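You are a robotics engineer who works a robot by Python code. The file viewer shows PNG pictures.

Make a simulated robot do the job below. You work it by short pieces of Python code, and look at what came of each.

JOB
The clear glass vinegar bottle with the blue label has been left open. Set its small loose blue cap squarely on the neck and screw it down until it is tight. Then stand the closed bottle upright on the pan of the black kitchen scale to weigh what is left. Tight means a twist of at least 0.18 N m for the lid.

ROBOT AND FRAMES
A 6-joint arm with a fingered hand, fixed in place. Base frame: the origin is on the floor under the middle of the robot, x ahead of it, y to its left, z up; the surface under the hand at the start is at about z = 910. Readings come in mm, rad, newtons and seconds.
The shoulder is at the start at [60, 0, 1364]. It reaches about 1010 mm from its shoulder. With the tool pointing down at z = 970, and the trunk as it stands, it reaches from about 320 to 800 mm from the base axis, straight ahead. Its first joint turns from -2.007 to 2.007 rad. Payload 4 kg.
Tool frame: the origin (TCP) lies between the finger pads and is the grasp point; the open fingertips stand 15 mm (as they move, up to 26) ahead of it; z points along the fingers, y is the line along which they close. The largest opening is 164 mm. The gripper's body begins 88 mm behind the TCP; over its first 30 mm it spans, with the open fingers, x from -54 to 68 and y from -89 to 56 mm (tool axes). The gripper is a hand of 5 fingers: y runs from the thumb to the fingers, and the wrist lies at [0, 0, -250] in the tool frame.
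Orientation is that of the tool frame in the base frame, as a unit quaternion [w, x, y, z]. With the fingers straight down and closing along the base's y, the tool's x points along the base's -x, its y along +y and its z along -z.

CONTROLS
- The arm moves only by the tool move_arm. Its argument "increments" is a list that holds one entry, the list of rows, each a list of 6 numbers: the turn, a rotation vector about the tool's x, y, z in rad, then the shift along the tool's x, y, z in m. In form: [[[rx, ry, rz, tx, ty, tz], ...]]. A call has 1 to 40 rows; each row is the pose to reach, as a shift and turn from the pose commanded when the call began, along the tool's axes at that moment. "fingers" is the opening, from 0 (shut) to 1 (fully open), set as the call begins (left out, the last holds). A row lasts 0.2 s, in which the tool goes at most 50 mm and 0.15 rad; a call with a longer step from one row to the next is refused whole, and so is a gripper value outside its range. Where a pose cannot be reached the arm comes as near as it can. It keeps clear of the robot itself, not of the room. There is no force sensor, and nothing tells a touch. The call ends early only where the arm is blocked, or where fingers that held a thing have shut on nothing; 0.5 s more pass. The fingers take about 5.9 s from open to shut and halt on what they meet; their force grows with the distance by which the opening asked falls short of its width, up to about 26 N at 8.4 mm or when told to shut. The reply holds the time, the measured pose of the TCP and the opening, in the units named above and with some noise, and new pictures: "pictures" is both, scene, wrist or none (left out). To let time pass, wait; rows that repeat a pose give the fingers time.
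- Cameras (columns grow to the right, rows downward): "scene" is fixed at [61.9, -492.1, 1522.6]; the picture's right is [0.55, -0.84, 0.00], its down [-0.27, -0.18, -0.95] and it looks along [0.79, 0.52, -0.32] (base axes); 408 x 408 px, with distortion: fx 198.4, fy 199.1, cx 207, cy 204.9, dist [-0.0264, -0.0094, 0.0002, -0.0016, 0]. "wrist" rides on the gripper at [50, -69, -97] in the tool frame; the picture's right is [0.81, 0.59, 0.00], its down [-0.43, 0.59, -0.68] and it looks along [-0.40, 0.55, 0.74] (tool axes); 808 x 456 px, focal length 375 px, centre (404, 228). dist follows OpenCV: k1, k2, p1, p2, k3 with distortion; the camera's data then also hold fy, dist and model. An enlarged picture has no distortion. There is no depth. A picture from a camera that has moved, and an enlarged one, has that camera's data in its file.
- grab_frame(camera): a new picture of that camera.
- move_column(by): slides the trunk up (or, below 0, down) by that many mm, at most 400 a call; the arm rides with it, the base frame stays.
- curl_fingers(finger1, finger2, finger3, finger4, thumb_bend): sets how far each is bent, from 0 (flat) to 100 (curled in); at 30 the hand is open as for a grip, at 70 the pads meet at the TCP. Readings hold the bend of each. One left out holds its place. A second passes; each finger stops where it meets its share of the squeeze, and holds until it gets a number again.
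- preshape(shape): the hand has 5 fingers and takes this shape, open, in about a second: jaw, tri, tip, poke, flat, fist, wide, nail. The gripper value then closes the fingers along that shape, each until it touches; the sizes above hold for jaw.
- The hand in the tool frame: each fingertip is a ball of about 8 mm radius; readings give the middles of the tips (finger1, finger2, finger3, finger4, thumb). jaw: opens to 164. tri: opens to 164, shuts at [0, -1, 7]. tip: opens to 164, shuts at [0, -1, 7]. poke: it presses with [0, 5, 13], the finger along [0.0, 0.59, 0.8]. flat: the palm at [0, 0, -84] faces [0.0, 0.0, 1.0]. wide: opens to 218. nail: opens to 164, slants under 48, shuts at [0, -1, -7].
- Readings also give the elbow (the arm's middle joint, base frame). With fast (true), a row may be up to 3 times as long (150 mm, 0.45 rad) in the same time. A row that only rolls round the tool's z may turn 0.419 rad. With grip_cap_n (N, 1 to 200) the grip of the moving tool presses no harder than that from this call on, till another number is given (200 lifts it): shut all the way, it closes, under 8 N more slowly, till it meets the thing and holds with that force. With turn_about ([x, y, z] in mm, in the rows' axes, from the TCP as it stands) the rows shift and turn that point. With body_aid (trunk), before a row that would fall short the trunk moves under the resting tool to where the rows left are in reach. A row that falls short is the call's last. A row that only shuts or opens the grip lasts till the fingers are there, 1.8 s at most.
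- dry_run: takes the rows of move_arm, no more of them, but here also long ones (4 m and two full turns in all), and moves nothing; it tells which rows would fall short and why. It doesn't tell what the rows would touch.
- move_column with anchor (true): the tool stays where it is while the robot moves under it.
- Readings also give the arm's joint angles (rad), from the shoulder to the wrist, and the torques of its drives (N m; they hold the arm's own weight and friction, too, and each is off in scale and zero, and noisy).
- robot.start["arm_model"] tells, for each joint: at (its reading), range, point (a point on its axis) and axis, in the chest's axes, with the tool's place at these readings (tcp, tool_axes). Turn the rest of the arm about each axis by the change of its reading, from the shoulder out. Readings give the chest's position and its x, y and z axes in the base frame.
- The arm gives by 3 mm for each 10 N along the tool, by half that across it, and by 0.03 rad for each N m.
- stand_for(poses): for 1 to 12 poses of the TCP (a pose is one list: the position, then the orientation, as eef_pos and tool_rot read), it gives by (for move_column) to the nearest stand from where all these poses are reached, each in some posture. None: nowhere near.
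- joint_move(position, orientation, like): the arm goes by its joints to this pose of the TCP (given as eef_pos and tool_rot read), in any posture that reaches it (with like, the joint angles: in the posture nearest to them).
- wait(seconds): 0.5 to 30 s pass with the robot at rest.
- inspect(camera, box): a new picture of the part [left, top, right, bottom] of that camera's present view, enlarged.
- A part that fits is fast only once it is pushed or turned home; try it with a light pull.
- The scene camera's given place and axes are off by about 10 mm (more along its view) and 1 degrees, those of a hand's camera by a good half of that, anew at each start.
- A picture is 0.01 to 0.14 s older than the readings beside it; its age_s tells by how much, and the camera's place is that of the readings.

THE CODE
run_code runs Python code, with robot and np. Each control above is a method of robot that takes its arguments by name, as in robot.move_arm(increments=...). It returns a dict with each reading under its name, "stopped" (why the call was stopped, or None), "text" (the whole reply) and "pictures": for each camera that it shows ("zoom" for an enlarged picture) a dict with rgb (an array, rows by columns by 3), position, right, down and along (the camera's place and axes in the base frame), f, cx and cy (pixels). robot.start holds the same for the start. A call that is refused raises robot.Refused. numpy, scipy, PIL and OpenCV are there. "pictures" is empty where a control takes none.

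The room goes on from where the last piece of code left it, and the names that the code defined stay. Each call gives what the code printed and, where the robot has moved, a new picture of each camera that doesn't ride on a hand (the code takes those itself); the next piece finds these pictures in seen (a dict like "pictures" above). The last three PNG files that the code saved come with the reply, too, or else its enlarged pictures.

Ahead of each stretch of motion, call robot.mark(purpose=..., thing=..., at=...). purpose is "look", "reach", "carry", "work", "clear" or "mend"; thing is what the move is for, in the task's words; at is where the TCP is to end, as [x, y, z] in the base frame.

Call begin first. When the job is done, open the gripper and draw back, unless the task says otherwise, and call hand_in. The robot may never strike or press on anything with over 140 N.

Request:
begin()

```text
The code runs in /workdir/runs/start0.
t: 0.0
eef_pos: [518.9, 54.4, 1334.6]
tool_rot: [-0.001, 0.0, 1.0, -0.001]
finger_gap: 164.0
shape: jaw
bend: [30.0, 30.0, 30.0, 30.0, 30.0]
fingertips: [[85.5, -27.8, 6.7], [53.1, 73.6, 6.7], [-52.9, 72.4, 6.9], [-86.1, -27.9, 6.7], [-0.3, -90.4, 7.6]]
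joint angles: [-0.115, 0.103, 0.0, 1.876, 0.0, 1.162, -1.454]
joint torques: [1.13, -13.62, 0.97, -11.47, -0.03, 0.14, 0.16]
elbow: [135.0, 10.1, 1710.0]
trunk travel left (down, up): [-892.0, 98.0]
chest position: [1.0, 1.5, 1363.1]
chest axes: [[1.0, -0.0002, -0.001], [0.0002, 1.0, -0.001], [0.001, 0.001, 1.0]]
at 0 s; pictures: scene
```

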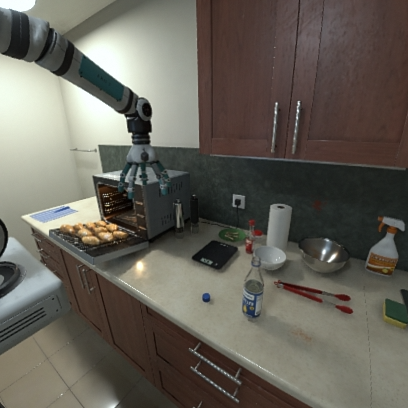

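```python
from PIL import Image
import json
print({k:v for k,v in robot.start.items() if k not in ('pictures','text')})
r=robot.grab_frame(camera='wrist')
p=r['pictures']['wrist']; print({k:v for k,v in p.items() if k!='rgb'})
W0=p
Image.fromarray(p['rgb']).save('w0.png')
r=robot.inspect(camera='scene',box=[180,220,300,340]); Z0=r['pictures']['zoom']; print({k:v for k,v in Z0.items() if k!='rgb'}, Z0['rgb'].shape)
Image.fromarray(Z0['rgb']).save('z0.png')
r=robot.inspect(camera='scene',box=[0,0,408,408]); Z1=r['pictures']['zoom']; print(Z1['rgb'].shape)
Image.fromarray(Z1['rgb']).save('z1.png')
```

```text
{'stopped': None, 't': 0.0, 'eef_pos': [518.9, 54.4, 1334.6], 'tool_rot': [-0.001, 0.0, 1.0, -0.001], 'finger_gap': 164.0, 'shape': 'jaw', 'bend': [30.0, 30.0, 30.0, 30.0, 30.0], 'fingertips': [[85.5, -27.8, 6.7], [53.1, 73.6, 6.7], [-52.9, 72.4, 6.9], [-86.1, -27.9, 6.7], [-0.3, -90.4, 7.6]], 'joint angles': [-0.115, 0.103, 0.0, 1.876, 0.0, 1.162, -1.454], 'joint torques': [1.13, -13.62, 0.97, -11.47, -0.03, 0.14, 0.16], 'elbow': [135.0, 10.1, 1710.0], 'trunk travel left (down, up)': [-892.0, 98.0], 'chest position': [1.0, 1.5, 1363.1], 'chest axes': [[1.0, -0.0002, -0.001], [0.0002, 1.0, -0.001], [0.001, 0.001, 1.0]], 'arm_model': {'at': [-0.11606, 0.10263, 0.0, 1.87588, 0.0, 1.16326, -1.45456], 'range': [[-1.95477, 1.95477], [-0.31416, 2.70526], [0.0, 0.0], [0.03491, 2.56563], [-2.86234, 2.86234], [-1.41372, 1.41372], [-3.00197, 3.00197]], 'point': [[58.7, -1.3, -99.6], [58.6, -1.3, 0.4], [69.3, -0.2, 105.7], [132.6, 7.0, 347.4], [266.0, 22.5, 332.0], [516.7, 51.8, 223.4], [516.8, 51.9, 153.4]], 'axis': [[0.001, 0.001, -1.0], [-0.1157, 0.9933, 0.0009], [0.0, 0.0, 0.0], [-0.1157, 0.9933, 0.0009], [0.9123, 0.1067, -0.3954], [-0.1158, 0.9933, 0.0008], [0.001, 0.0009,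 -1.0]], 'slides': [False, False, False, False, False, False, False], 'tcp': [517.0, 52.1, -26.7], 'tool_axes': [[-1.0, 0.0002, -0.001], [0.0002, 1.0, 0.0009], [0.001, 0.0009, -1.0]]}}
{'position': array([ 469.1,  -14.5, 1433.1]), 'right': array([-0.8085,  0.5885, -0.0009]), 'down': array([0.4328, 0.5957, 0.6766]), 'along': array([ 0.3988,  0.5466, -0.7364]), 'f': 374.9, 'cx': 404.0, 'cy': 228.0, 'age_s': 0.038}
{'position': array([  61.9, -492.1, 1522.6]), 'right': array([ 0.55  , -0.8352,  0.    ]), 'down': array([-0.2696, -0.1776, -0.9465]), 'along': array([ 0.7904,  0.5206, -0.3228]), 'f': 657.5, 'cx': 90.6, 'cy': -49.8, 'age_s': 0.057} (408, 408, 3)
(408, 408, 3)
at 0 s; pictures: w0.png, z0.png, z1.png
```

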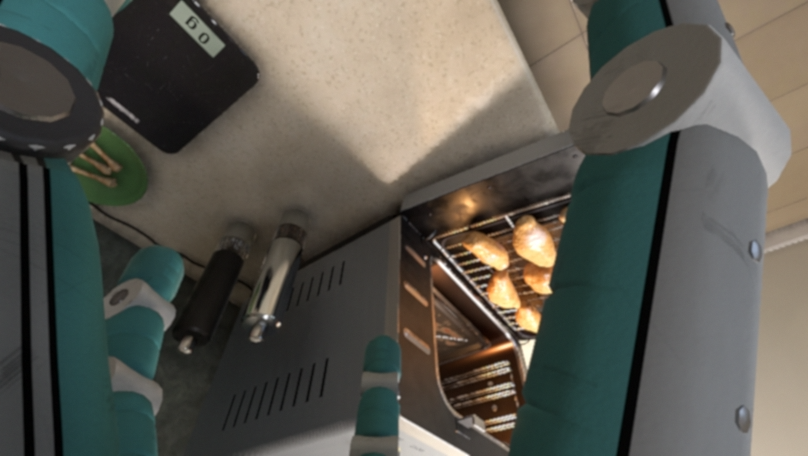

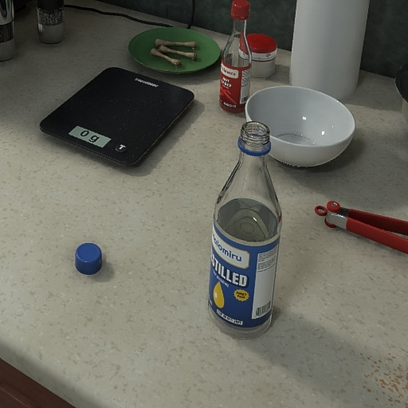

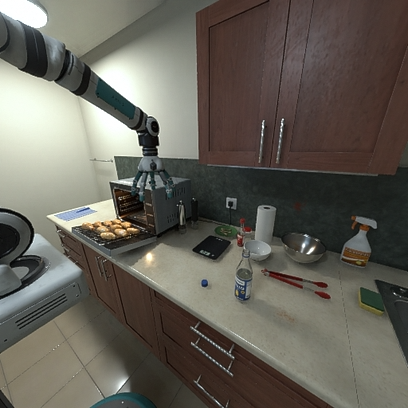

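```python
import cv2
def save(p,name,s=2):
    im=Image.fromarray(p['rgb']); im=im.resize((int(im.width*s),int(im.height*s)),Image.BICUBIC); im.save(name)
def zoom(cam,box,name=None,s=2):
    p=robot.inspect(camera=cam,box=[int(round(b)) for b in box])['pictures']['zoom']
    if name: save(p,name,s)
    return p
def ray(p,u,v):
    d=np.array(p['along'])+np.array(p['right'])*(u-p['cx'])/p['f']+np.array(p['down'])*(v-p['cy'])/p['f']
    return np.array(p['position'],float), d/np.linalg.norm(d)
def atz(p,u,v,z):
    o,d=ray(p,u,v); return o+d*(z-o[2])/d[2]
def proj(p,X):
    d=np.array(X,float)-p['position']; z=d@p['along']
    return np.array([p['cx']+p['f']*(d@p['right'])/z, p['cy']+p['f']*(d@p['down'])/z]).T
Zc=zoom('scene',[186,278,226,318],'zc.png')
Zb=zoom('scene',[216,250,290,324],'zb.png')
Zs=zoom('scene',[182,222,250,290],'zs.png')
for z in (Zc,Zb,Zs): print({k:v for k,v in z.items() if k!='rgb'}, z['rgb'].shape)
```

```text
{'position': array([  61.9, -492.1, 1522.6]), 'right': array([ 0.55  , -0.8352,  0.    ]), 'down': array([-0.2696, -0.1776, -0.9465]), 'along': array([ 0.7904,  0.5206, -0.3228]), 'f': 1987.0, 'cx': 212.8, 'cy': -732.5, 'age_s': 0.057} (408, 408, 3)
{'position': array([  61.9, -492.1, 1522.6]), 'right': array([ 0.55  , -0.8352,  0.    ]), 'down': array([-0.2696, -0.1776, -0.9465]), 'along': array([ 0.7904,  0.5206, -0.3228]), 'f': 1066.4, 'cx': -48.2, 'cy': -242.0, 'age_s': 0.057} (408, 408, 3)
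{'position': array([  61.9, -492.1, 1522.6]), 'right': array([ 0.55  , -0.8352,  0.    ]), 'down': array([-0.2696, -0.1776, -0.9465]), 'along': array([ 0.7904,  0.5206, -0.3228]), 'f': 1182.4, 'cx': 149.2, 'cy': -101.6, 'age_s': 0.057} (408, 408, 3)
at 0 s; pictures: zc.png, zb.png, zs.png
```

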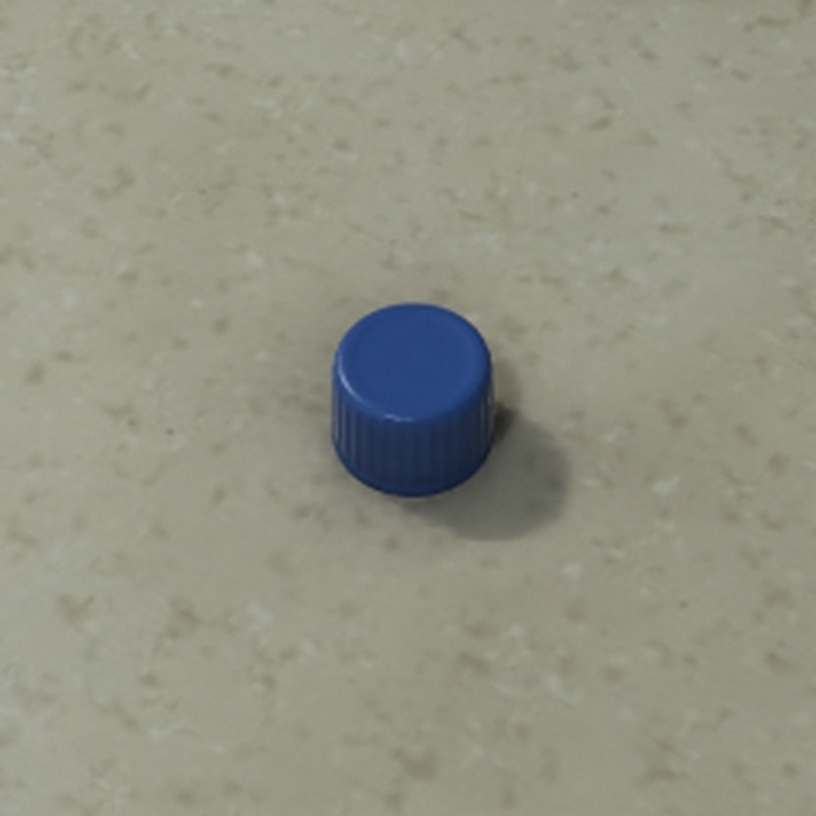

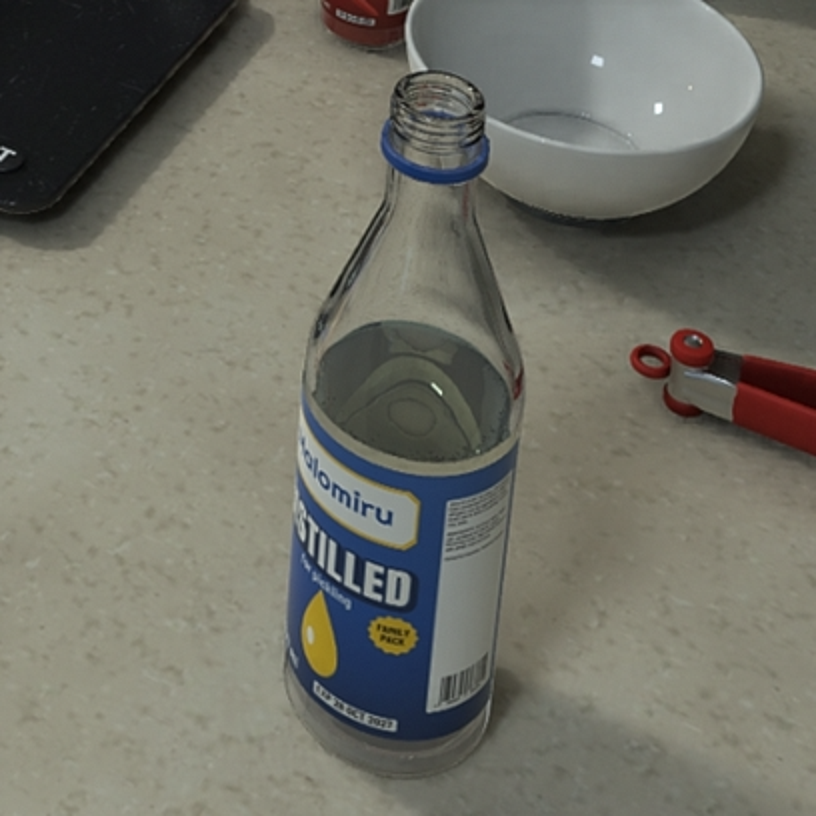

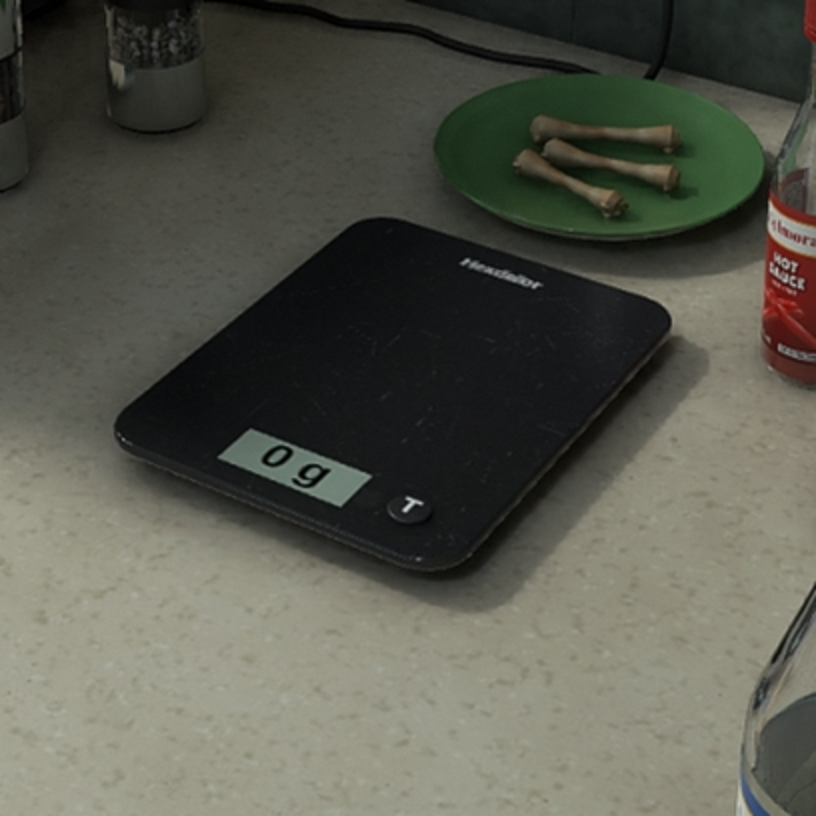

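```python
def tri(rs):
    A=np.zeros((3,3));b=np.zeros(3)
    for o,d in rs:
        M=np.eye(3)-np.outer(d,d);A+=M;b+=M@o
    X=np.linalg.solve(A,b)
    return X,[float(np.linalg.norm(np.cross(X-o,d))) for o,d in rs]
cb=atz(Zc,413/2,435/2,910); print('cap bottom',cb, 81/Zc['f']*((cb-Zc['position'])@Zc['along']))
for h in (18,20,22,24): print(h, atz(Zc,413/2,361/2,910+h))
bb=atz(Zb,388/2,700/2,910); print('bottle',bb, 104/Zb['f']*((bb-Zb['position'])@Zb['along']))
for h in (200,210,220,230,240): print(h, atz(Zb,438/2,97/2,910+h))
for uv in [(103,437),(370,207),(688,308),(445,580),(408,506),(295,468)]: print(atz(Zs,uv[0]/2,uv[1]/2,928))
Zw=zoom('wrist',[90,0,290,170],'zw.png'); print({k:v for k,v in Zw.items() if k!='rgb'}, Zw['rgb'].shape)
```

```text
cap bottom [ 583.18578281 -145.7634691   910.        ] 32.207359445417055
18 [ 583.57768152 -145.52529648  928.        ]
20 [ 581.82296345 -146.69103716  930.        ]
22 [ 580.06824538 -147.85677784  932.        ]
24 [ 578.31352732 -149.02251852  934.        ]
bottle [ 614.8542764  -324.31990561  910.        ] 70.4271008531327
200 [ 669.29576758 -305.24847544 1110.        ]
210 [ 654.57459047 -309.77711152 1120.        ]
220 [ 639.85341336 -314.3057476  1130.        ]
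230 [ 625.13223625 -318.83438367 1140.        ]
240 [ 610.41105914 -323.36301975 1150.        ]
[751.9287528   63.98632396 928.        ]
[990.20591394  75.05827123 928.        ]
[ 989.45385311 -103.58551098  928.        ]
[ 748.95512903 -108.94854907  928.        ]
[782.33301656 -71.98717617 928.        ]
[778.79315752 -18.19240975 928.        ]
{'position': array([ 469.1,  -14.5, 1433.1]), 'right': array([-0.8085,  0.5885, -0.0009]), 'down': array([0.4328, 0.5957, 0.6766]), 'along': array([ 0.3988,  0.5466, -0.7364]), 'f': 1005.5, 'cx': 978.0, 'cy': 611.6, 'age_s': 0.038} (456, 808, 3)
at 0 s; pictures: zw.png
```

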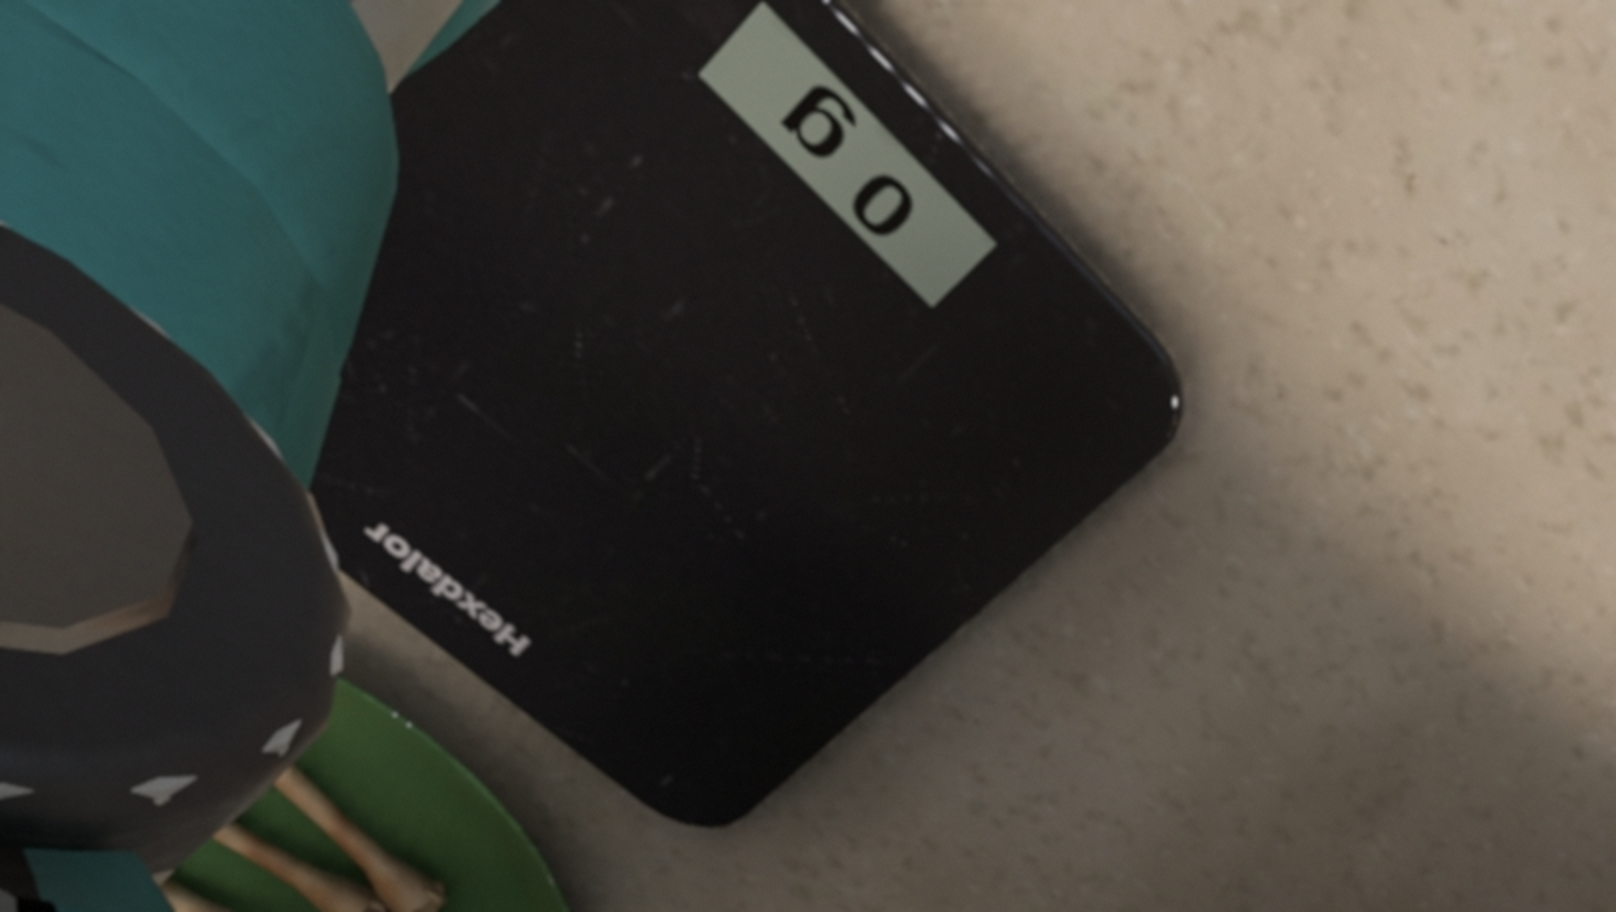

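```python
disp_s=[(218,456),(250,428),(373,476),(340,507)]
disp_w=[(997,243),(933,308),(698,73),(765,2)]
for a,b in zip(disp_s,disp_w):
    print(tri([ray(Zs,a[0]/2,a[1]/2),ray(Zw,b[0]/2,b[1]/2)]), atz(Zw,b[0]/2,b[1]/2,928),atz(Zs,a[0]/2,a[1]/2,928))
from scipy.spatial.transform import Rotation as Rot
def Rq(q): return Rot.from_quat([q[1],q[2],q[3],q[0]]).as_matrix()
def qR(R):
    q=Rot.from_matrix(R).as_quat(); return [float(q[3]),float(q[0]),float(q[1]),float(q[2])]
Zh=zoom('scene',[104,128,184,208])
s=robot.start
R=Rq(s['tool_rot']);P=np.array(s['eef_pos'])
im=cv2.resize(Zh['rgb'],None,fx=3,fy=3,interpolation=cv2.INTER_CUBIC)
for t in s['fingertips']:
    uv=proj(Zh,P+R@np.array(t))*3; print(uv); cv2.circle(im,(int(uv[0]),int(uv[1])),4,(255,0,0),-1)
Image.fromarray(im).save('zh.png')
```

```text
(array([715.59165386, -24.45496261, 973.11673107]), [1.038386543231369, 1.0383865432314123]) [740.85423704 -26.06297915 928.        ] [767.89768147  14.16478305 928.        ]
(array([738.00119752, -24.44260507, 973.53321509]), [1.047566776519688, 1.047566776519667]) [765.77439712 -26.0513348  928.        ] [792.63615733  14.51923844 928.        ]
(array([739.20909493, -81.15818104, 971.26176851]), [0.13821445723447412, 0.13821445723441517]) [764.66112877 -87.49018828 928.        ] [792.16061676 -48.89087965 928.        ]
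(array([716.87783838, -80.31934349, 970.15229463]), [0.4402250042766405, 0.4402250042767154]) [739.90136805 -86.59536931 928.        ] [766.25552343 -48.81420082 928.        ]
[ 475.78808569 1134.38018992]
[ 313.50811355 1026.18849422]
[671.65471575 935.45332088]
[1041.89317986  960.88981997]
[ 984.62588245 1086.18199107]
at 0 s; pictures: zh.png
```

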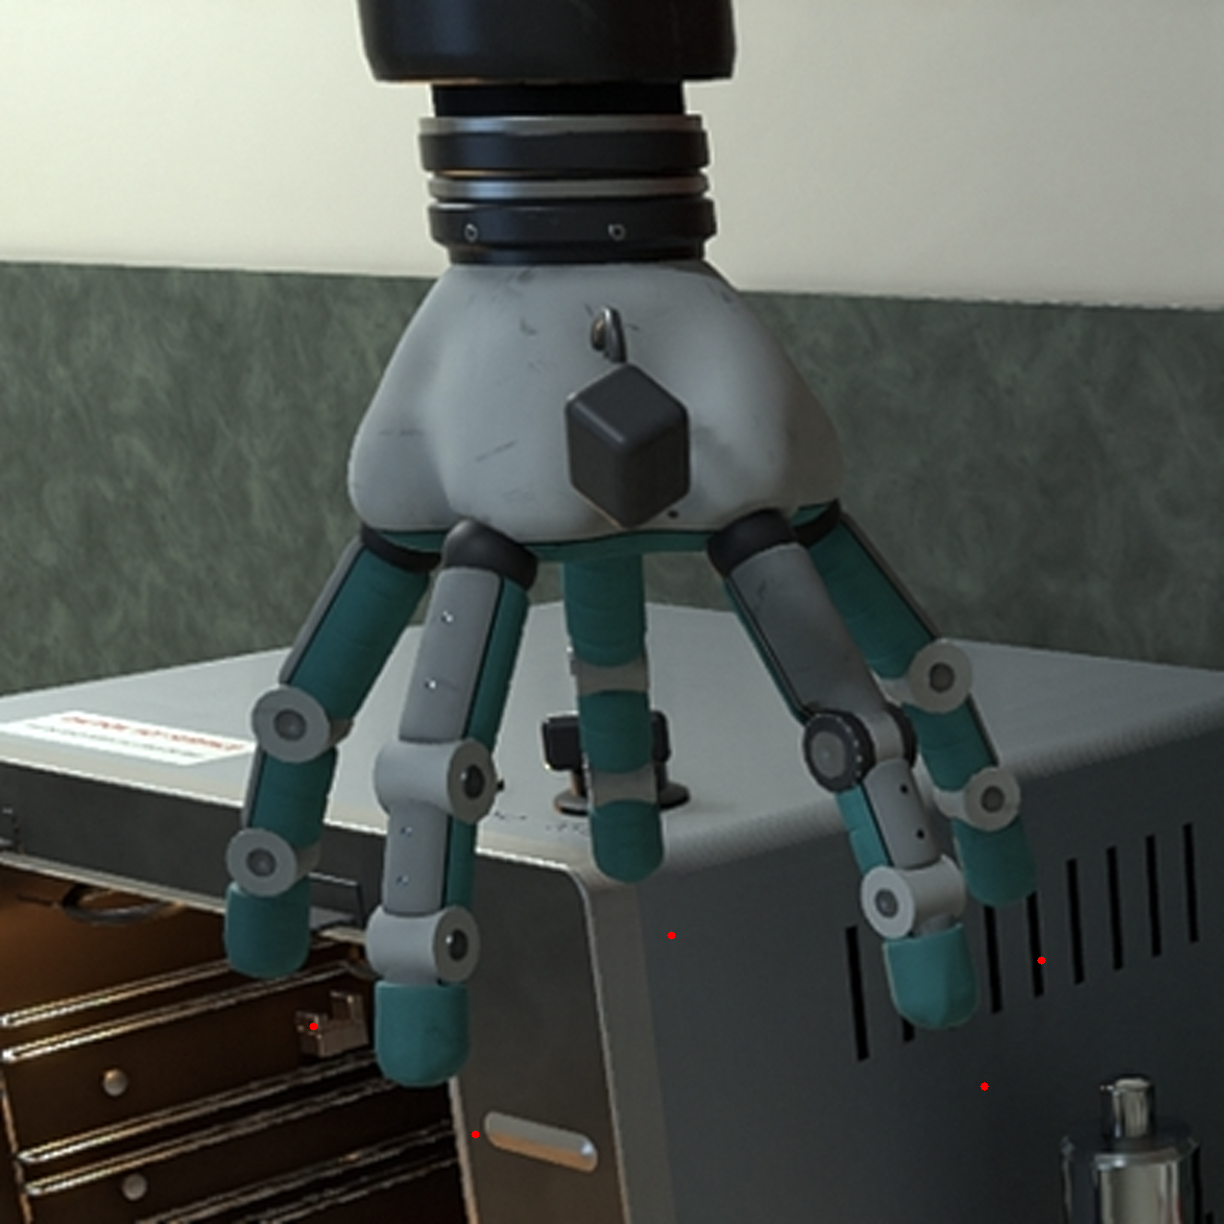

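```python
Zu=zoom('scene',[185,0,365,180],'zu.png',3)
Zl=zoom('scene',[120,268,260,408],'zl.png',3)
Zf=zoom('wrist',[90,230,490,456])
im=cv2.resize(Zf['rgb'],None,fx=2,fy=2,interpolation=cv2.INTER_CUBIC)
for t in s['fingertips']:
    uv=proj(Zf,P+R@np.array(t))*2; print(uv)
    d=np.linalg.norm(P+R@np.array(t)-Zf['position'])
    cv2.circle(im,(int(uv[0]),int(uv[1])),4,(255,0,0),-1)
    cv2.circle(im,(int(uv[0]),int(uv[1])),int(2*8*Zf['f']/d),(255,0,0),1)
Image.fromarray(im).save('zf.png')
```

```text
[ 2208.05814337 -1104.73485824]
[2118.51885888  112.16606302]
[1269.70013222  432.88757695]
[427.56698045 109.4586378 ]
[  337.06829243 -1109.90789934]
at 0 s; pictures: zu.png, zl.png, zf.png
```

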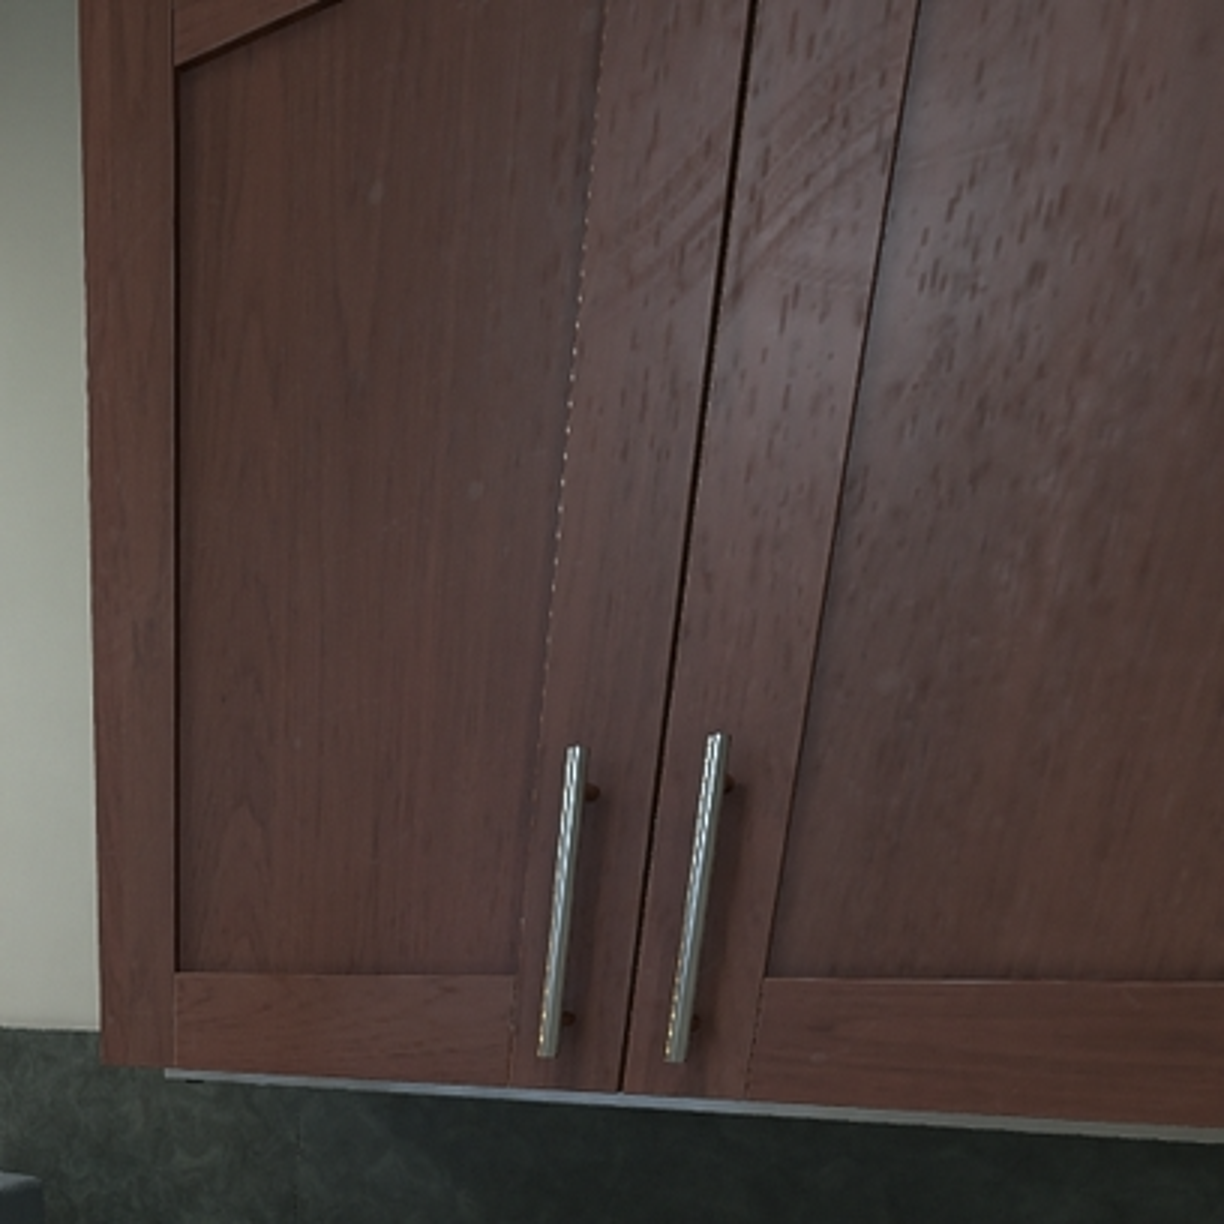

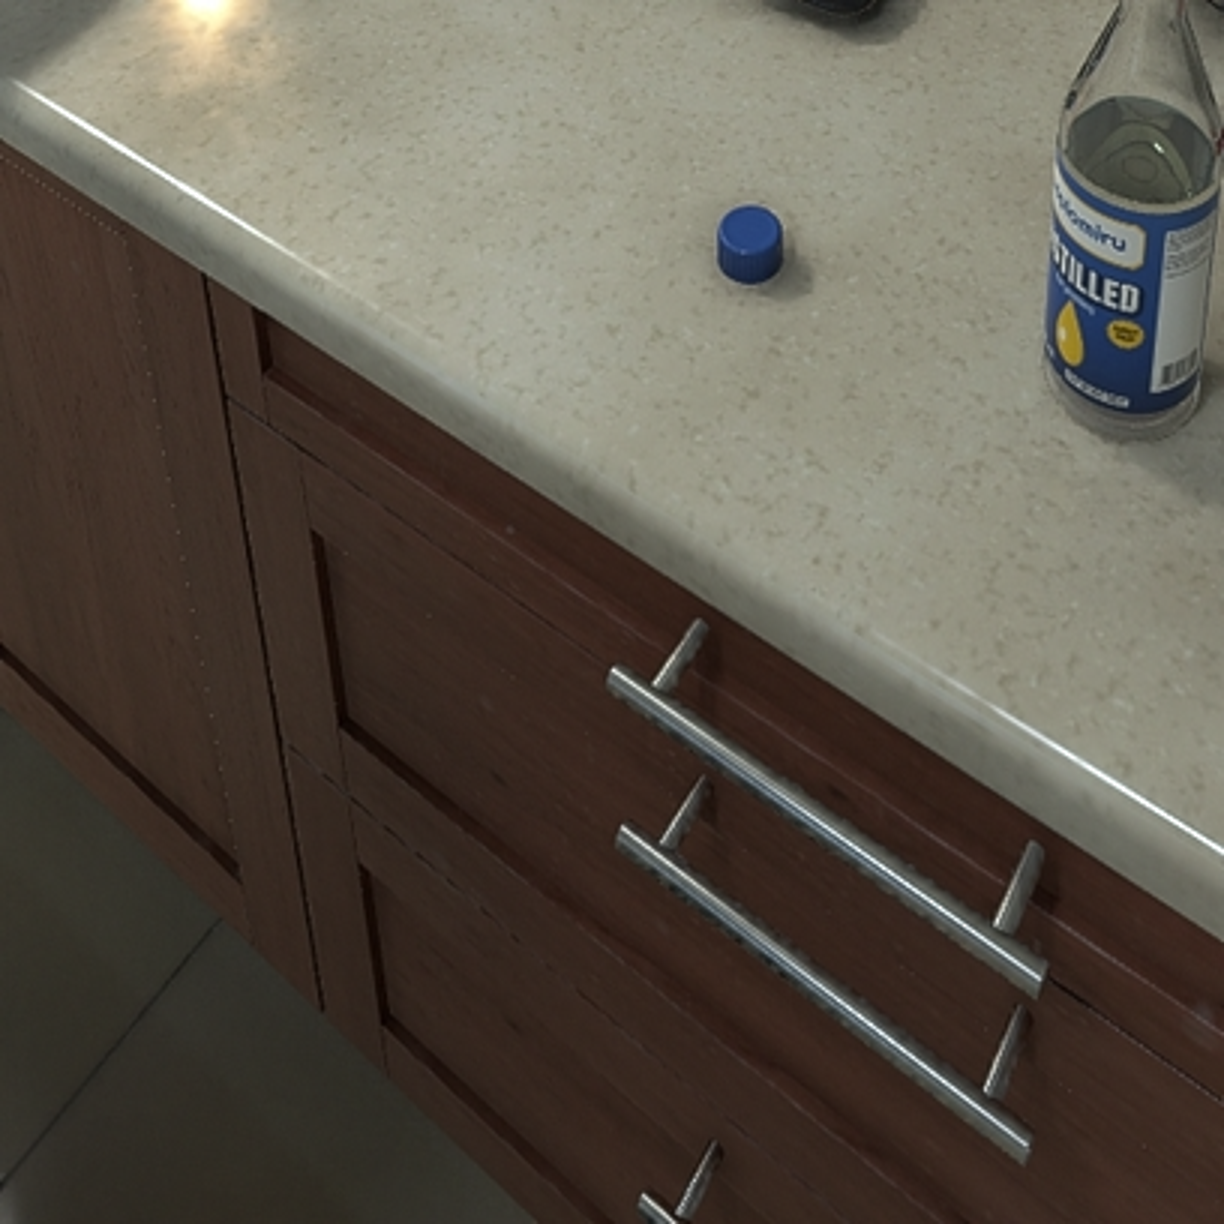

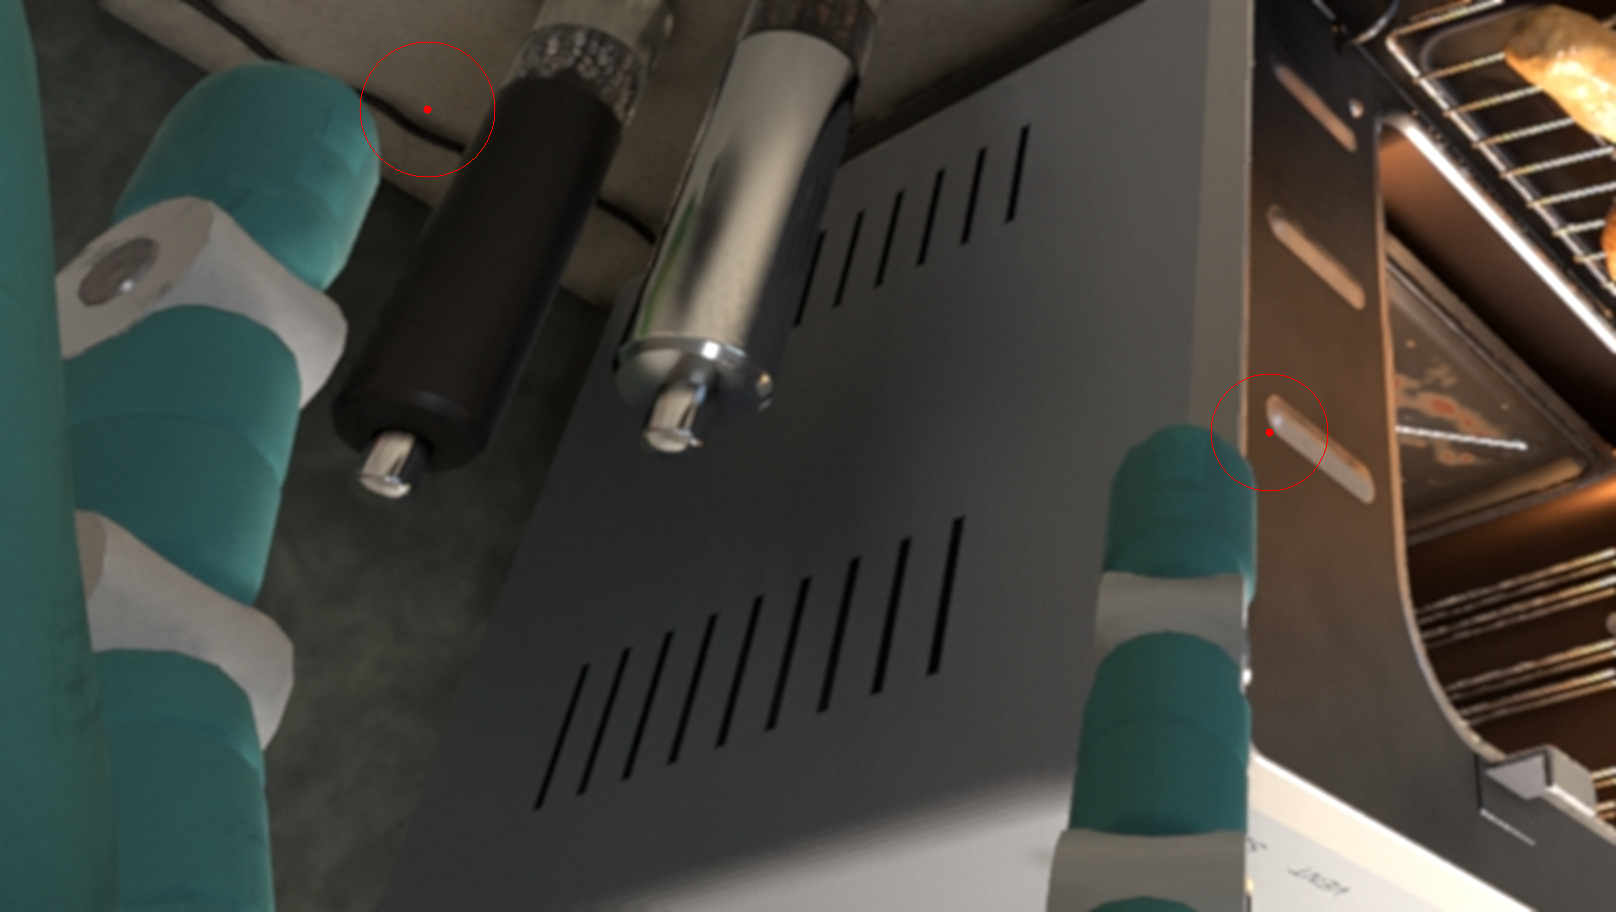

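```python
from scipy.optimize import least_squares
def camR(p):
    M=np.array([p['right'],p['down'],p['along']],float).T
    U,_,Vt=np.linalg.svd(M); return U@Vt
def corr(p,c):
    # c: rotation (rad) and shift (mm) in camera axes
    M=camR(p); M2=M@Rot.from_rotvec(c[:3]).as_matrix()
    q=dict(p); q['position']=np.array(p['position'],float)+M@c[3:6]; q['right'],q['down'],q['along']=M2.T
    return q
def is_scene(p): return np.linalg.norm(np.array(p['position'])-[61.9,-492.1,1522.6])<1
known=[]  # (pic, uv, X, sigma_mm)
for t,uv in zip(s['fingertips'],[(422,1048),(266,942),(628,850),(997,872),(936,990)]):
    known.append((Zh,np.array(uv)/3,P+R@np.array(t),1.2))
for t,uv in zip([s['fingertips'][2],s['fingertips'][3]],[(1182,487),(300,140)]):
    known.append((Zf,np.array(uv)/2,P+R@np.array(t),2.0))
lines=[(Zu,(79,0),(101,1020),'v'),(Zu,(752,0),(620,1090),'v'),(Zu,(920,0),(765,975),'v'),(Zl,(204,275),(322,1008),'v'),(Zu,(178,972),(1224,982),'h'),(Zl,(0,140),(1224,937),'h')]
tracks={}
for i,(a,b) in enumerate(zip(disp_s,disp_w)): tracks['d%d'%i]=[(Zs,np.array(a)/2),(Zw,np.array(b)/2)]
zprior={'d%d'%i:(928,10) for i in range(4)}
def C(p,x=None):
    x=CAL if x is None else x
    return corr(p,x[:6] if is_scene(p) else x[6:12])
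def perr(q,uv,X):
    d=(X-q['position'])@q['along']; return (proj(q,X)-uv)/q['f']*d
def resid(x):
    r=list(x[:3]/np.radians(1))+list(x[3:6]/np.array([10,10,15]))+list(x[6:9]/np.radians(.6))+list(x[9:12]/np.array([6,6,9]))+[x[12]/0.1]
    for p,uv,X,sg in known: r+=list(perr(C(p,x),uv,X)/sg)
    for p,a,b,k in lines:
        q=C(p,x); n=np.cross(ray(q,a[0]/3,a[1]/3)[1],ray(q,b[0]/3,b[1]/3)[1]); n/=np.linalg.norm(n)
        dd=np.array([0,0,1.]) if k=='v' else np.array([-np.sin(x[12]),np.cos(x[12]),0])
        r.append(n@dd/0.002)
    for k,obs in tracks.items():
        qs=[(C(p,x),uv) for p,uv in obs]
        X,_=tri([ray(q,*uv) for q,uv in qs])
        for q,uv in qs: r+=list(perr(q,uv,X)/1.0)
        if k in zprior: r.append((X[2]-zprior[k][0])/zprior[k][1])
    return np.array(r)
sol=least_squares(resid,np.zeros(13),x_scale=[.01]*3+[10]*3+[.01]*3+[10]*3+[.01]); CAL=sol.x
np.set_printoptions(precision=3,suppress=True,linewidth=160)
print(np.degrees(CAL[:3]),CAL[3:6],np.degrees(CAL[6:9]),CAL[9:12],np.degrees(CAL[12])); print(sol.fun)
for k,obs in tracks.items(): print(k,tri([ray(C(p),*uv) for p,uv in obs]))
cb=atz(C(Zc),413/2,435/2,910); print('cap bottom',cb, 81/Zc['f']*((cb-C(Zc)['position'])@C(Zc)['along']))
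for h in (18,20,22): print(h, atz(C(Zc),413/2,361/2,910+h))
bb=atz(C(Zb),388/2,700/2,910); print('bottle',bb)
for h in (220,230,240): print(h, atz(C(Zb),438/2,97/2,910+h))
for uv in [(103,437),(370,207),(688,308),(445,580),(408,506),(295,468)]: print(atz(C(Zs),uv[0]/2,uv[1]/2,928))
```

```text
[-1.132  0.066  0.569] [8.991 8.777 1.721] [ 0.201  0.127 -0.335] [ 8.878 -3.321  5.6  ] 0.0021585905921794155
[-1.132  0.066  0.569  0.899  0.878  0.115  0.335  0.211 -0.558  1.48  -0.554  0.622  0.     0.359 -0.643 -0.317 -0.027 -0.205  0.222  0.239 -0.044  0.132
  0.563  0.692 -0.579 -0.024  0.378 -0.278 -0.974  0.24   0.492  0.662 -0.024 -0.283  0.185 -0.351  0.045  0.045  0.114 -0.08   0.145 -0.022 -0.034  0.1
 -0.079  0.138 -0.018 -0.014 -0.012  0.009 -0.016  0.002 -0.023]
d0 (array([731.075, -20.322, 928.45 ]), [0.33280277466123637, 0.33280277466143376])
d1 (array([755.666, -19.936, 927.656]), [0.1368714242020591, 0.13687142420226278])
d2 (array([754.956, -80.658, 927.862]), [0.12635974776175626, 0.12635974776176986])
d3 (array([730.675, -80.008, 927.769]), [0.01441017118604979, 0.014410171186019114])
cap bottom [ 558.165 -169.748  910.   ] 31.122771144632228
18 [ 558.396 -169.813  928.   ]
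20 [ 556.714 -170.941  930.   ]
22 [ 555.032 -172.069  932.   ]
bottle [ 587.965 -342.42   910.   ]
220 [ 605.392 -335.613 1130.   ]
230 [ 591.331 -339.904 1140.   ]
240 [ 577.271 -344.195 1150.   ]
[717.08   27.933 928.   ]
[938.09   33.057 928.   ]
[ 937.535 -136.342  928.   ]
[ 714.217 -137.399  928.   ]
[ 745.448 -102.627  928.   ]
[742.158 -51.153 928.   ]
at 0 s; pictures: none, as the robot has not moved
```

```python
Zk=zoom('scene',[170,140,330,300],'zk.png',3)
Za=zoom('scene',[0,0,200,200],'za.png',3)
def Rz(a): return Rot.from_rotvec([0,0,a]).as_matrix()
Rdown=np.diag([-1.,1,-1])
for x in (790,800,810,820,830,850):
    print(x, robot.stand_for(poses=[[x,-53,1160]+qR(Rdown)])['text'])
print(robot.stand_for(poses=[[558,-170,930]+qR(Rz(.75)@Rdown),[588,-342,1200]+qR(Rz(.75)@Rdown)])['text'])
```

```text
790 by: None
800 by: None
810 by: None
820 by: None
830 by: None
850 by: None
by: 0.0
at 0 s; pictures: scene, zk.png, za.png
```

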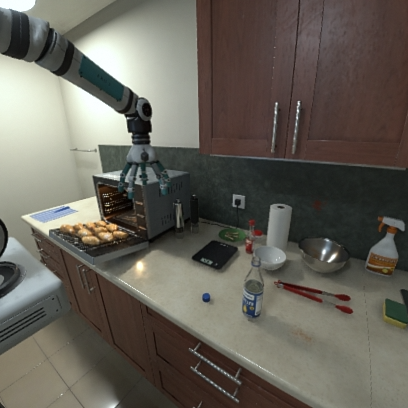

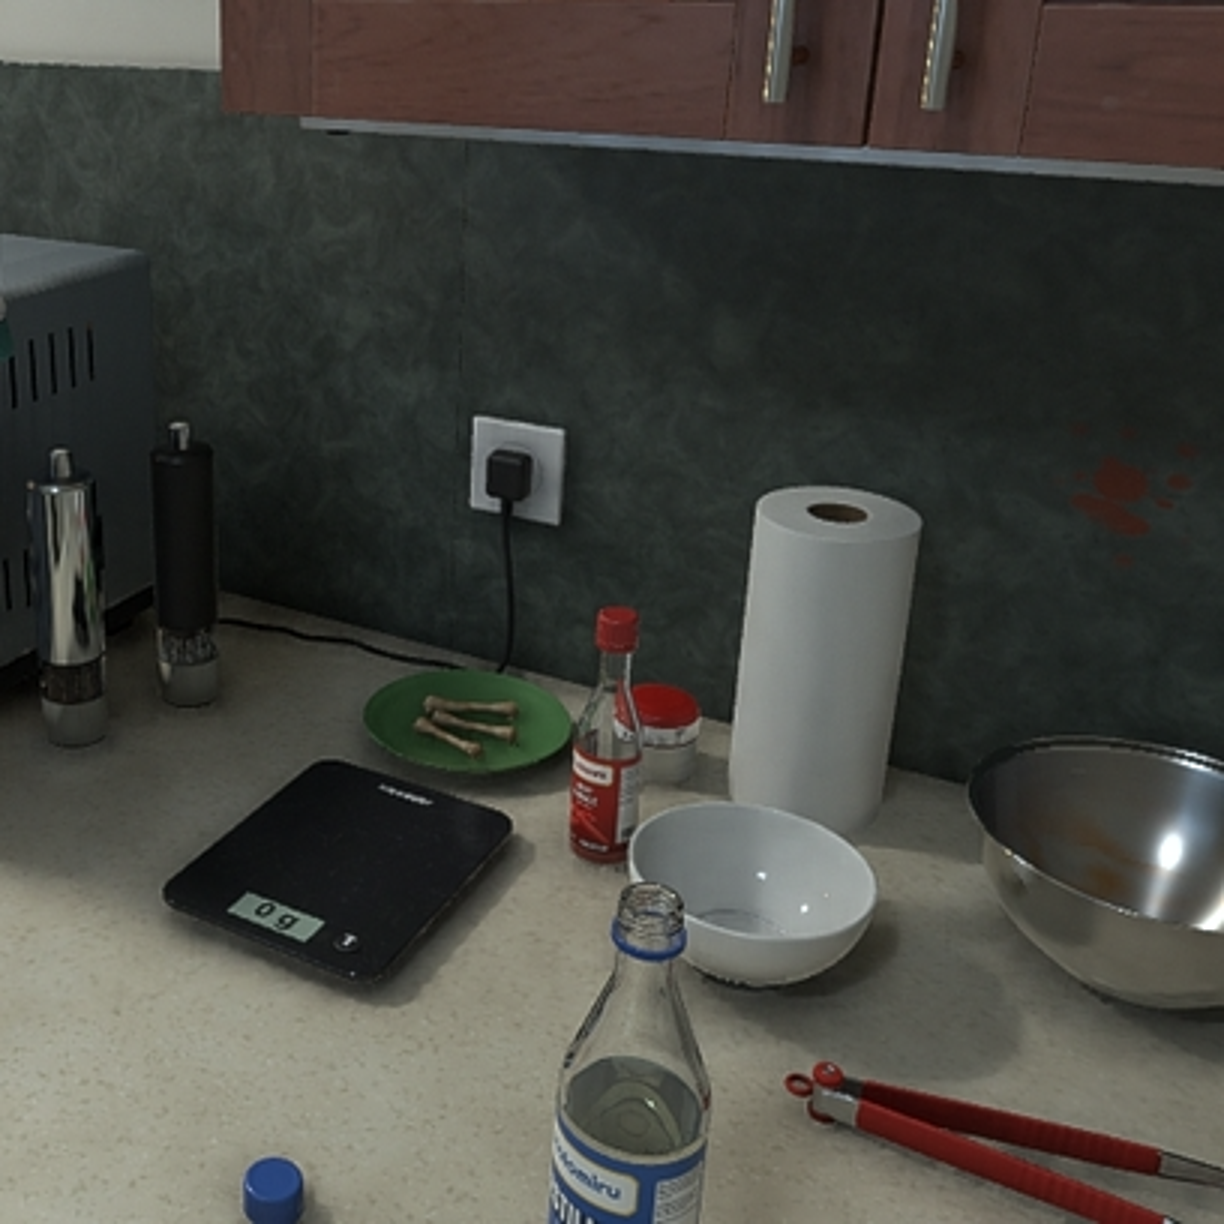

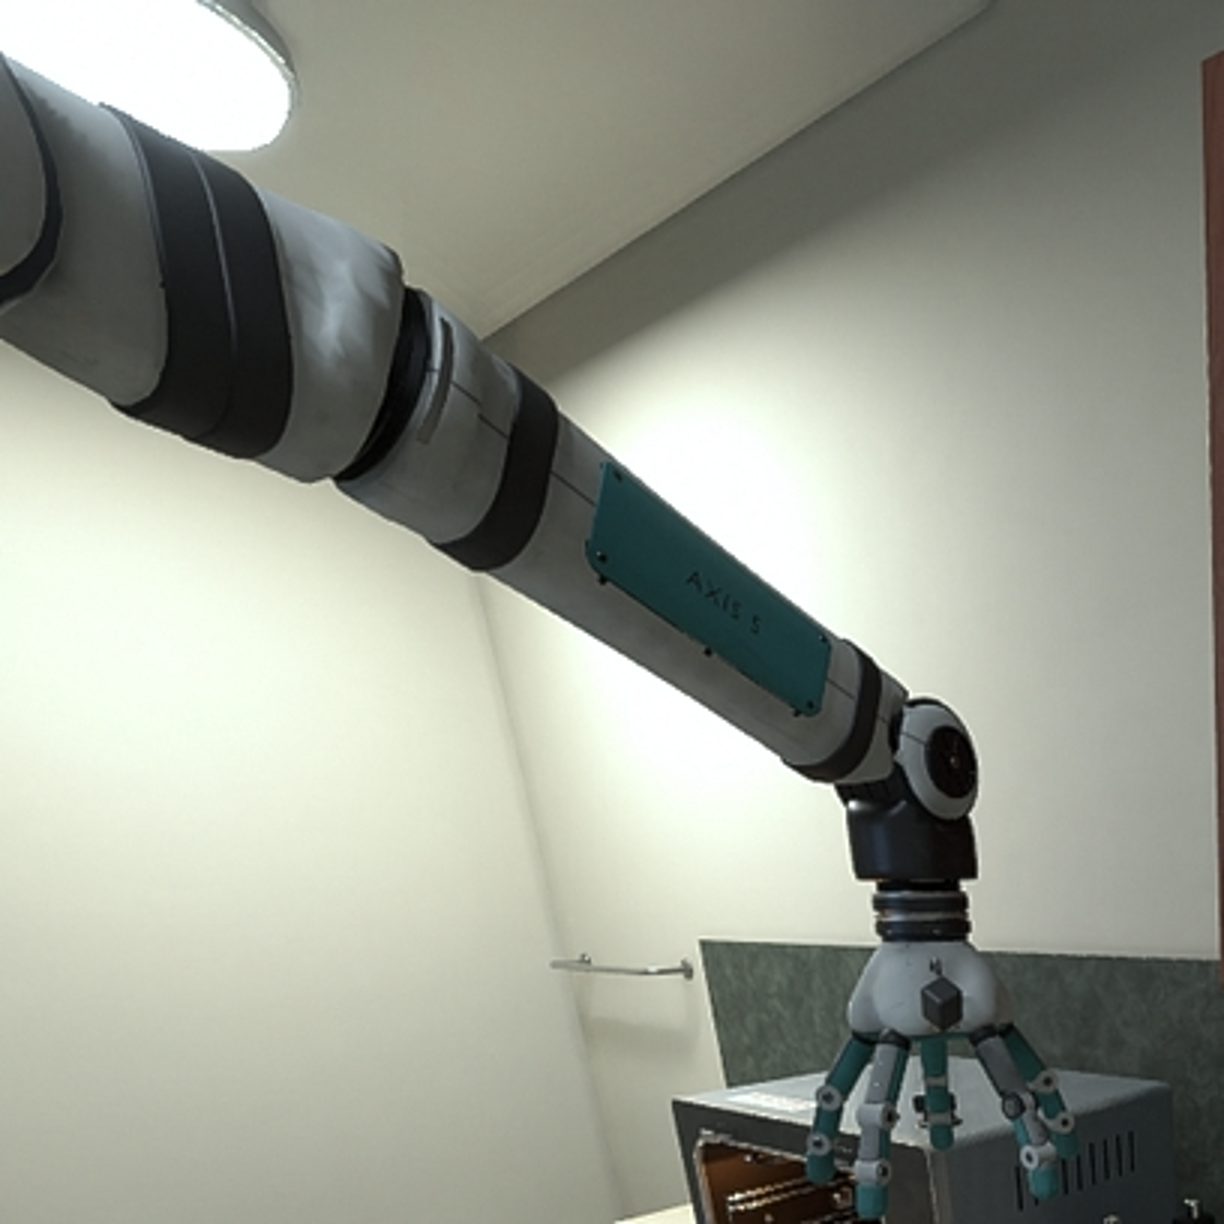

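```python
q=C(Zk)
def atx(p,u,v,x):
    o,d=ray(p,u,v); return o+d*(x-o[0])/d[0]
for uv in [(225,592),(570,682),(930,775)]: print('wall',atz(q,uv[0]/3,uv[1]/3,910))
xw=atz(q,570/3,682/3,910)[0]
for uv in [(0,61),(218,70)]: print('splash top',atx(q,uv[0]/3,uv[1]/3,xw))
for dep in (300,330,360,390):
    print(dep,atx(q,223/3,110/3,xw-dep),atx(q,868/3,146/3,xw-dep), atx(q,302/3,130/3,xw-dep+30),'handle',atx(q,772/3,102/3,xw-dep-35))
for n,uv,z in [('bowl',(752,872),975),('hot',(600,845),910),('mill',(76,728),910),('mill2',(188,692),910),('tongs',(798,1084),920),('plate',(468,722),925)]: print(n,atz(q,uv[0]/3,uv[1]/3,z))
def Ry(a): return Rot.from_rotvec([0,a,0]).as_matrix()
for tilt in (10,20,30,45,60,75,90):
    print(tilt,[robot.stand_for(poses=[[845,-53,z]+qR(Ry(-np.radians(tilt))@Rdown),[588,-342,z-18]+qR(Rz(-.57)@Ry(-np.radians(tilt))@Rdown)])['text'] for z in (1040,1100,1150)])
```

```text
wall [1186.618  301.273  910.   ]
wall [1186.227  -69.551  910.   ]
wall [1187.357 -367.078  910.   ]
splash top [1186.227  557.226 1418.138]
splash top [1186.227  295.483 1417.714]
300 [ 886.227   79.093 1418.226] [ 886.227 -327.019 1418.32 ] [ 916.227   36.788 1404.722] handle [ 851.227 -285.502 1441.414]
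330 [ 856.227   57.907 1421.719] [ 856.227 -333.354 1421.809] [ 886.227   17.841 1408.568] handle [ 821.227 -293.705 1444.177]
360 [ 826.227   36.721 1425.211] [ 826.227 -339.69  1425.299] [ 856.227   -1.105 1412.413] handle [ 791.227 -301.909 1446.939]
390 [ 796.227   15.535 1428.704] [ 796.227 -346.025 1428.788] [ 826.227  -20.051 1416.259] handle [ 761.227 -310.113 1449.702]
bowl [ 885.167 -311.839  975.   ]
hot [ 959.196 -187.369  910.   ]
mill [890.411 245.03  910.   ]
mill2 [992.009 204.201 910.   ]
tongs [ 779.391 -374.142  920.   ]
plate [1048.111  -37.841  925.   ]
10 ['by: None', 'by: None', 'by: None']
20 ['by: 0.0', 'by: 0.0', 'by: 0.0']
30 ['by: 0.0', 'by: 0.0', 'by: 0.0']
45 ['by: -100.0', 'by: 0.0', 'by: 0.0']
60 ['by: 0.0', 'by: 0.0', 'by: 0.0']
75 ['by: 0.0', 'by: 0.0', 'by: 0.0']
90 ['by: -200.0', 'by: -200.0', 'by: -100.0']
at 0 s; pictures: scene
```

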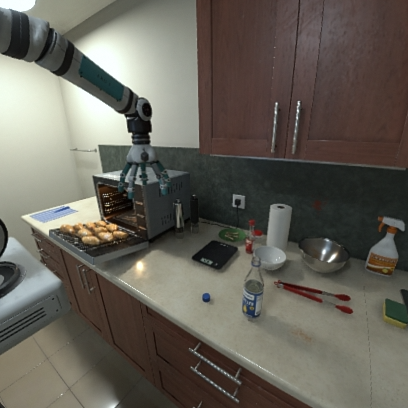

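```python
from scipy.spatial.transform import Slerp
CMD=[np.array(s['eef_pos'],float),Rq(s['tool_rot'])]
LOG=[]
def rows_for(poses):
    P0,R0=CMD; rows=[]
    for Pp,Rr in poses:
        rows.append([float(v) for v in list(Rot.from_matrix(R0.T@Rr).as_rotvec())+list(R0.T@(np.array(Pp)-P0)/1000)])
    return rows
def show(r):
    for k in ('stopped','t','eef_pos','tool_rot','finger_gap','bend','fingertips','joint angles','joint torques','chest position'): print(k,r.get(k))
    print('tool z',Rq(r['tool_rot'])[:,2])
def run(poses,quiet=False,**kw):
    rows=rows_for(poses)
    r=robot.move_arm(increments=[rows],**kw); LOG.append(r)
    if r['stopped']:
        print('STOPPED',r['text']); CMD[0]=np.array(r['eef_pos'],float); CMD[1]=Rq(r['tool_rot'])
    else:
        CMD[0]=np.array(poses[-1][0],float); CMD[1]=poses[-1][1]
    if not quiet: show(r)
    return r
def ease(t): return t*t*(3-2*t)
def bez(pts,t):
    pts=[np.array(p,float) for p in pts]
    while len(pts)>1: pts=[a*(1-t)+b*t for a,b in zip(pts[:-1],pts[1:])]
    return pts[0]
def path(pts,R1,n,e=ease):
    sl=Slerp([0,1],Rot.from_matrix([CMD[1],R1]))
    return [(bez([CMD[0]]+list(pts),e(i/n)),sl(min(1,e(i/n))).as_matrix()) for i in range(1,n+1)]
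def steps(poses):
    ps=[tuple(CMD)]+list(poses)
    return max(np.linalg.norm(a[0]-b[0]) for a,b in zip(ps[:-1],ps[1:])), max(Rot.from_matrix(a[1].T@b[1]).magnitude() for a,b in zip(ps[:-1],ps[1:]))
Rc=Rz(0.73)@Rdown
ps=path([[552,-150,1230],[558,-170,1000]],Rc,18)
print(steps(ps)); d=robot.dry_run(increments=[rows_for(ps)]); print(d['text'])
robot.mark(purpose='reach',thing='small loose blue cap',at=[558,-170,935])
r=run(ps,fingers=0.32,pictures='wrist')
W1=r['pictures']['wrist']; save(W1,'w1.png',2); r1=r
Z2=zoom('scene',[176,252,236,312],'z2.png',3)
```

```text
(np.float64(33.6360585051), 0.06058342476157632)
every row is in reach
fingertips at the last pose, as now bent (base frame): [[513.0, -248.0, 994.0], [470.0, -151.0, 994.0], [549.0, -81.0, 994.0], [640.0, -134.0, 994.0], [618.0, -237.0, 994.0]]
stopped None
t 4.7
eef_pos [558.9, -170.4, 1001.2]
tool_rot [-0.001, -0.355, 0.935, 0.0]
finger_gap 51.7
bend [58.0, 57.0, 57.0, 58.0, 57.0]
fingertips [[31.7, -9.4, 6.2], [20.3, 27.1, 5.6], [-19.3, 27.9, 6.2], [-32.0, -10.2, 5.5], [0.1, -34.2, 6.9]]
joint angles [0.33, 0.813, 0.0, 1.784, 0.0, 0.543, -2.627]
joint torques [0.81, -22.79, 0.94, -7.39, -0.03, 0.15, 0.18]
chest position [3.2, -0.6, 1362.9]
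tool z [-0.002 -0.001 -1.   ]
at 5 s; pictures: scene, w1.png, z2.png
```

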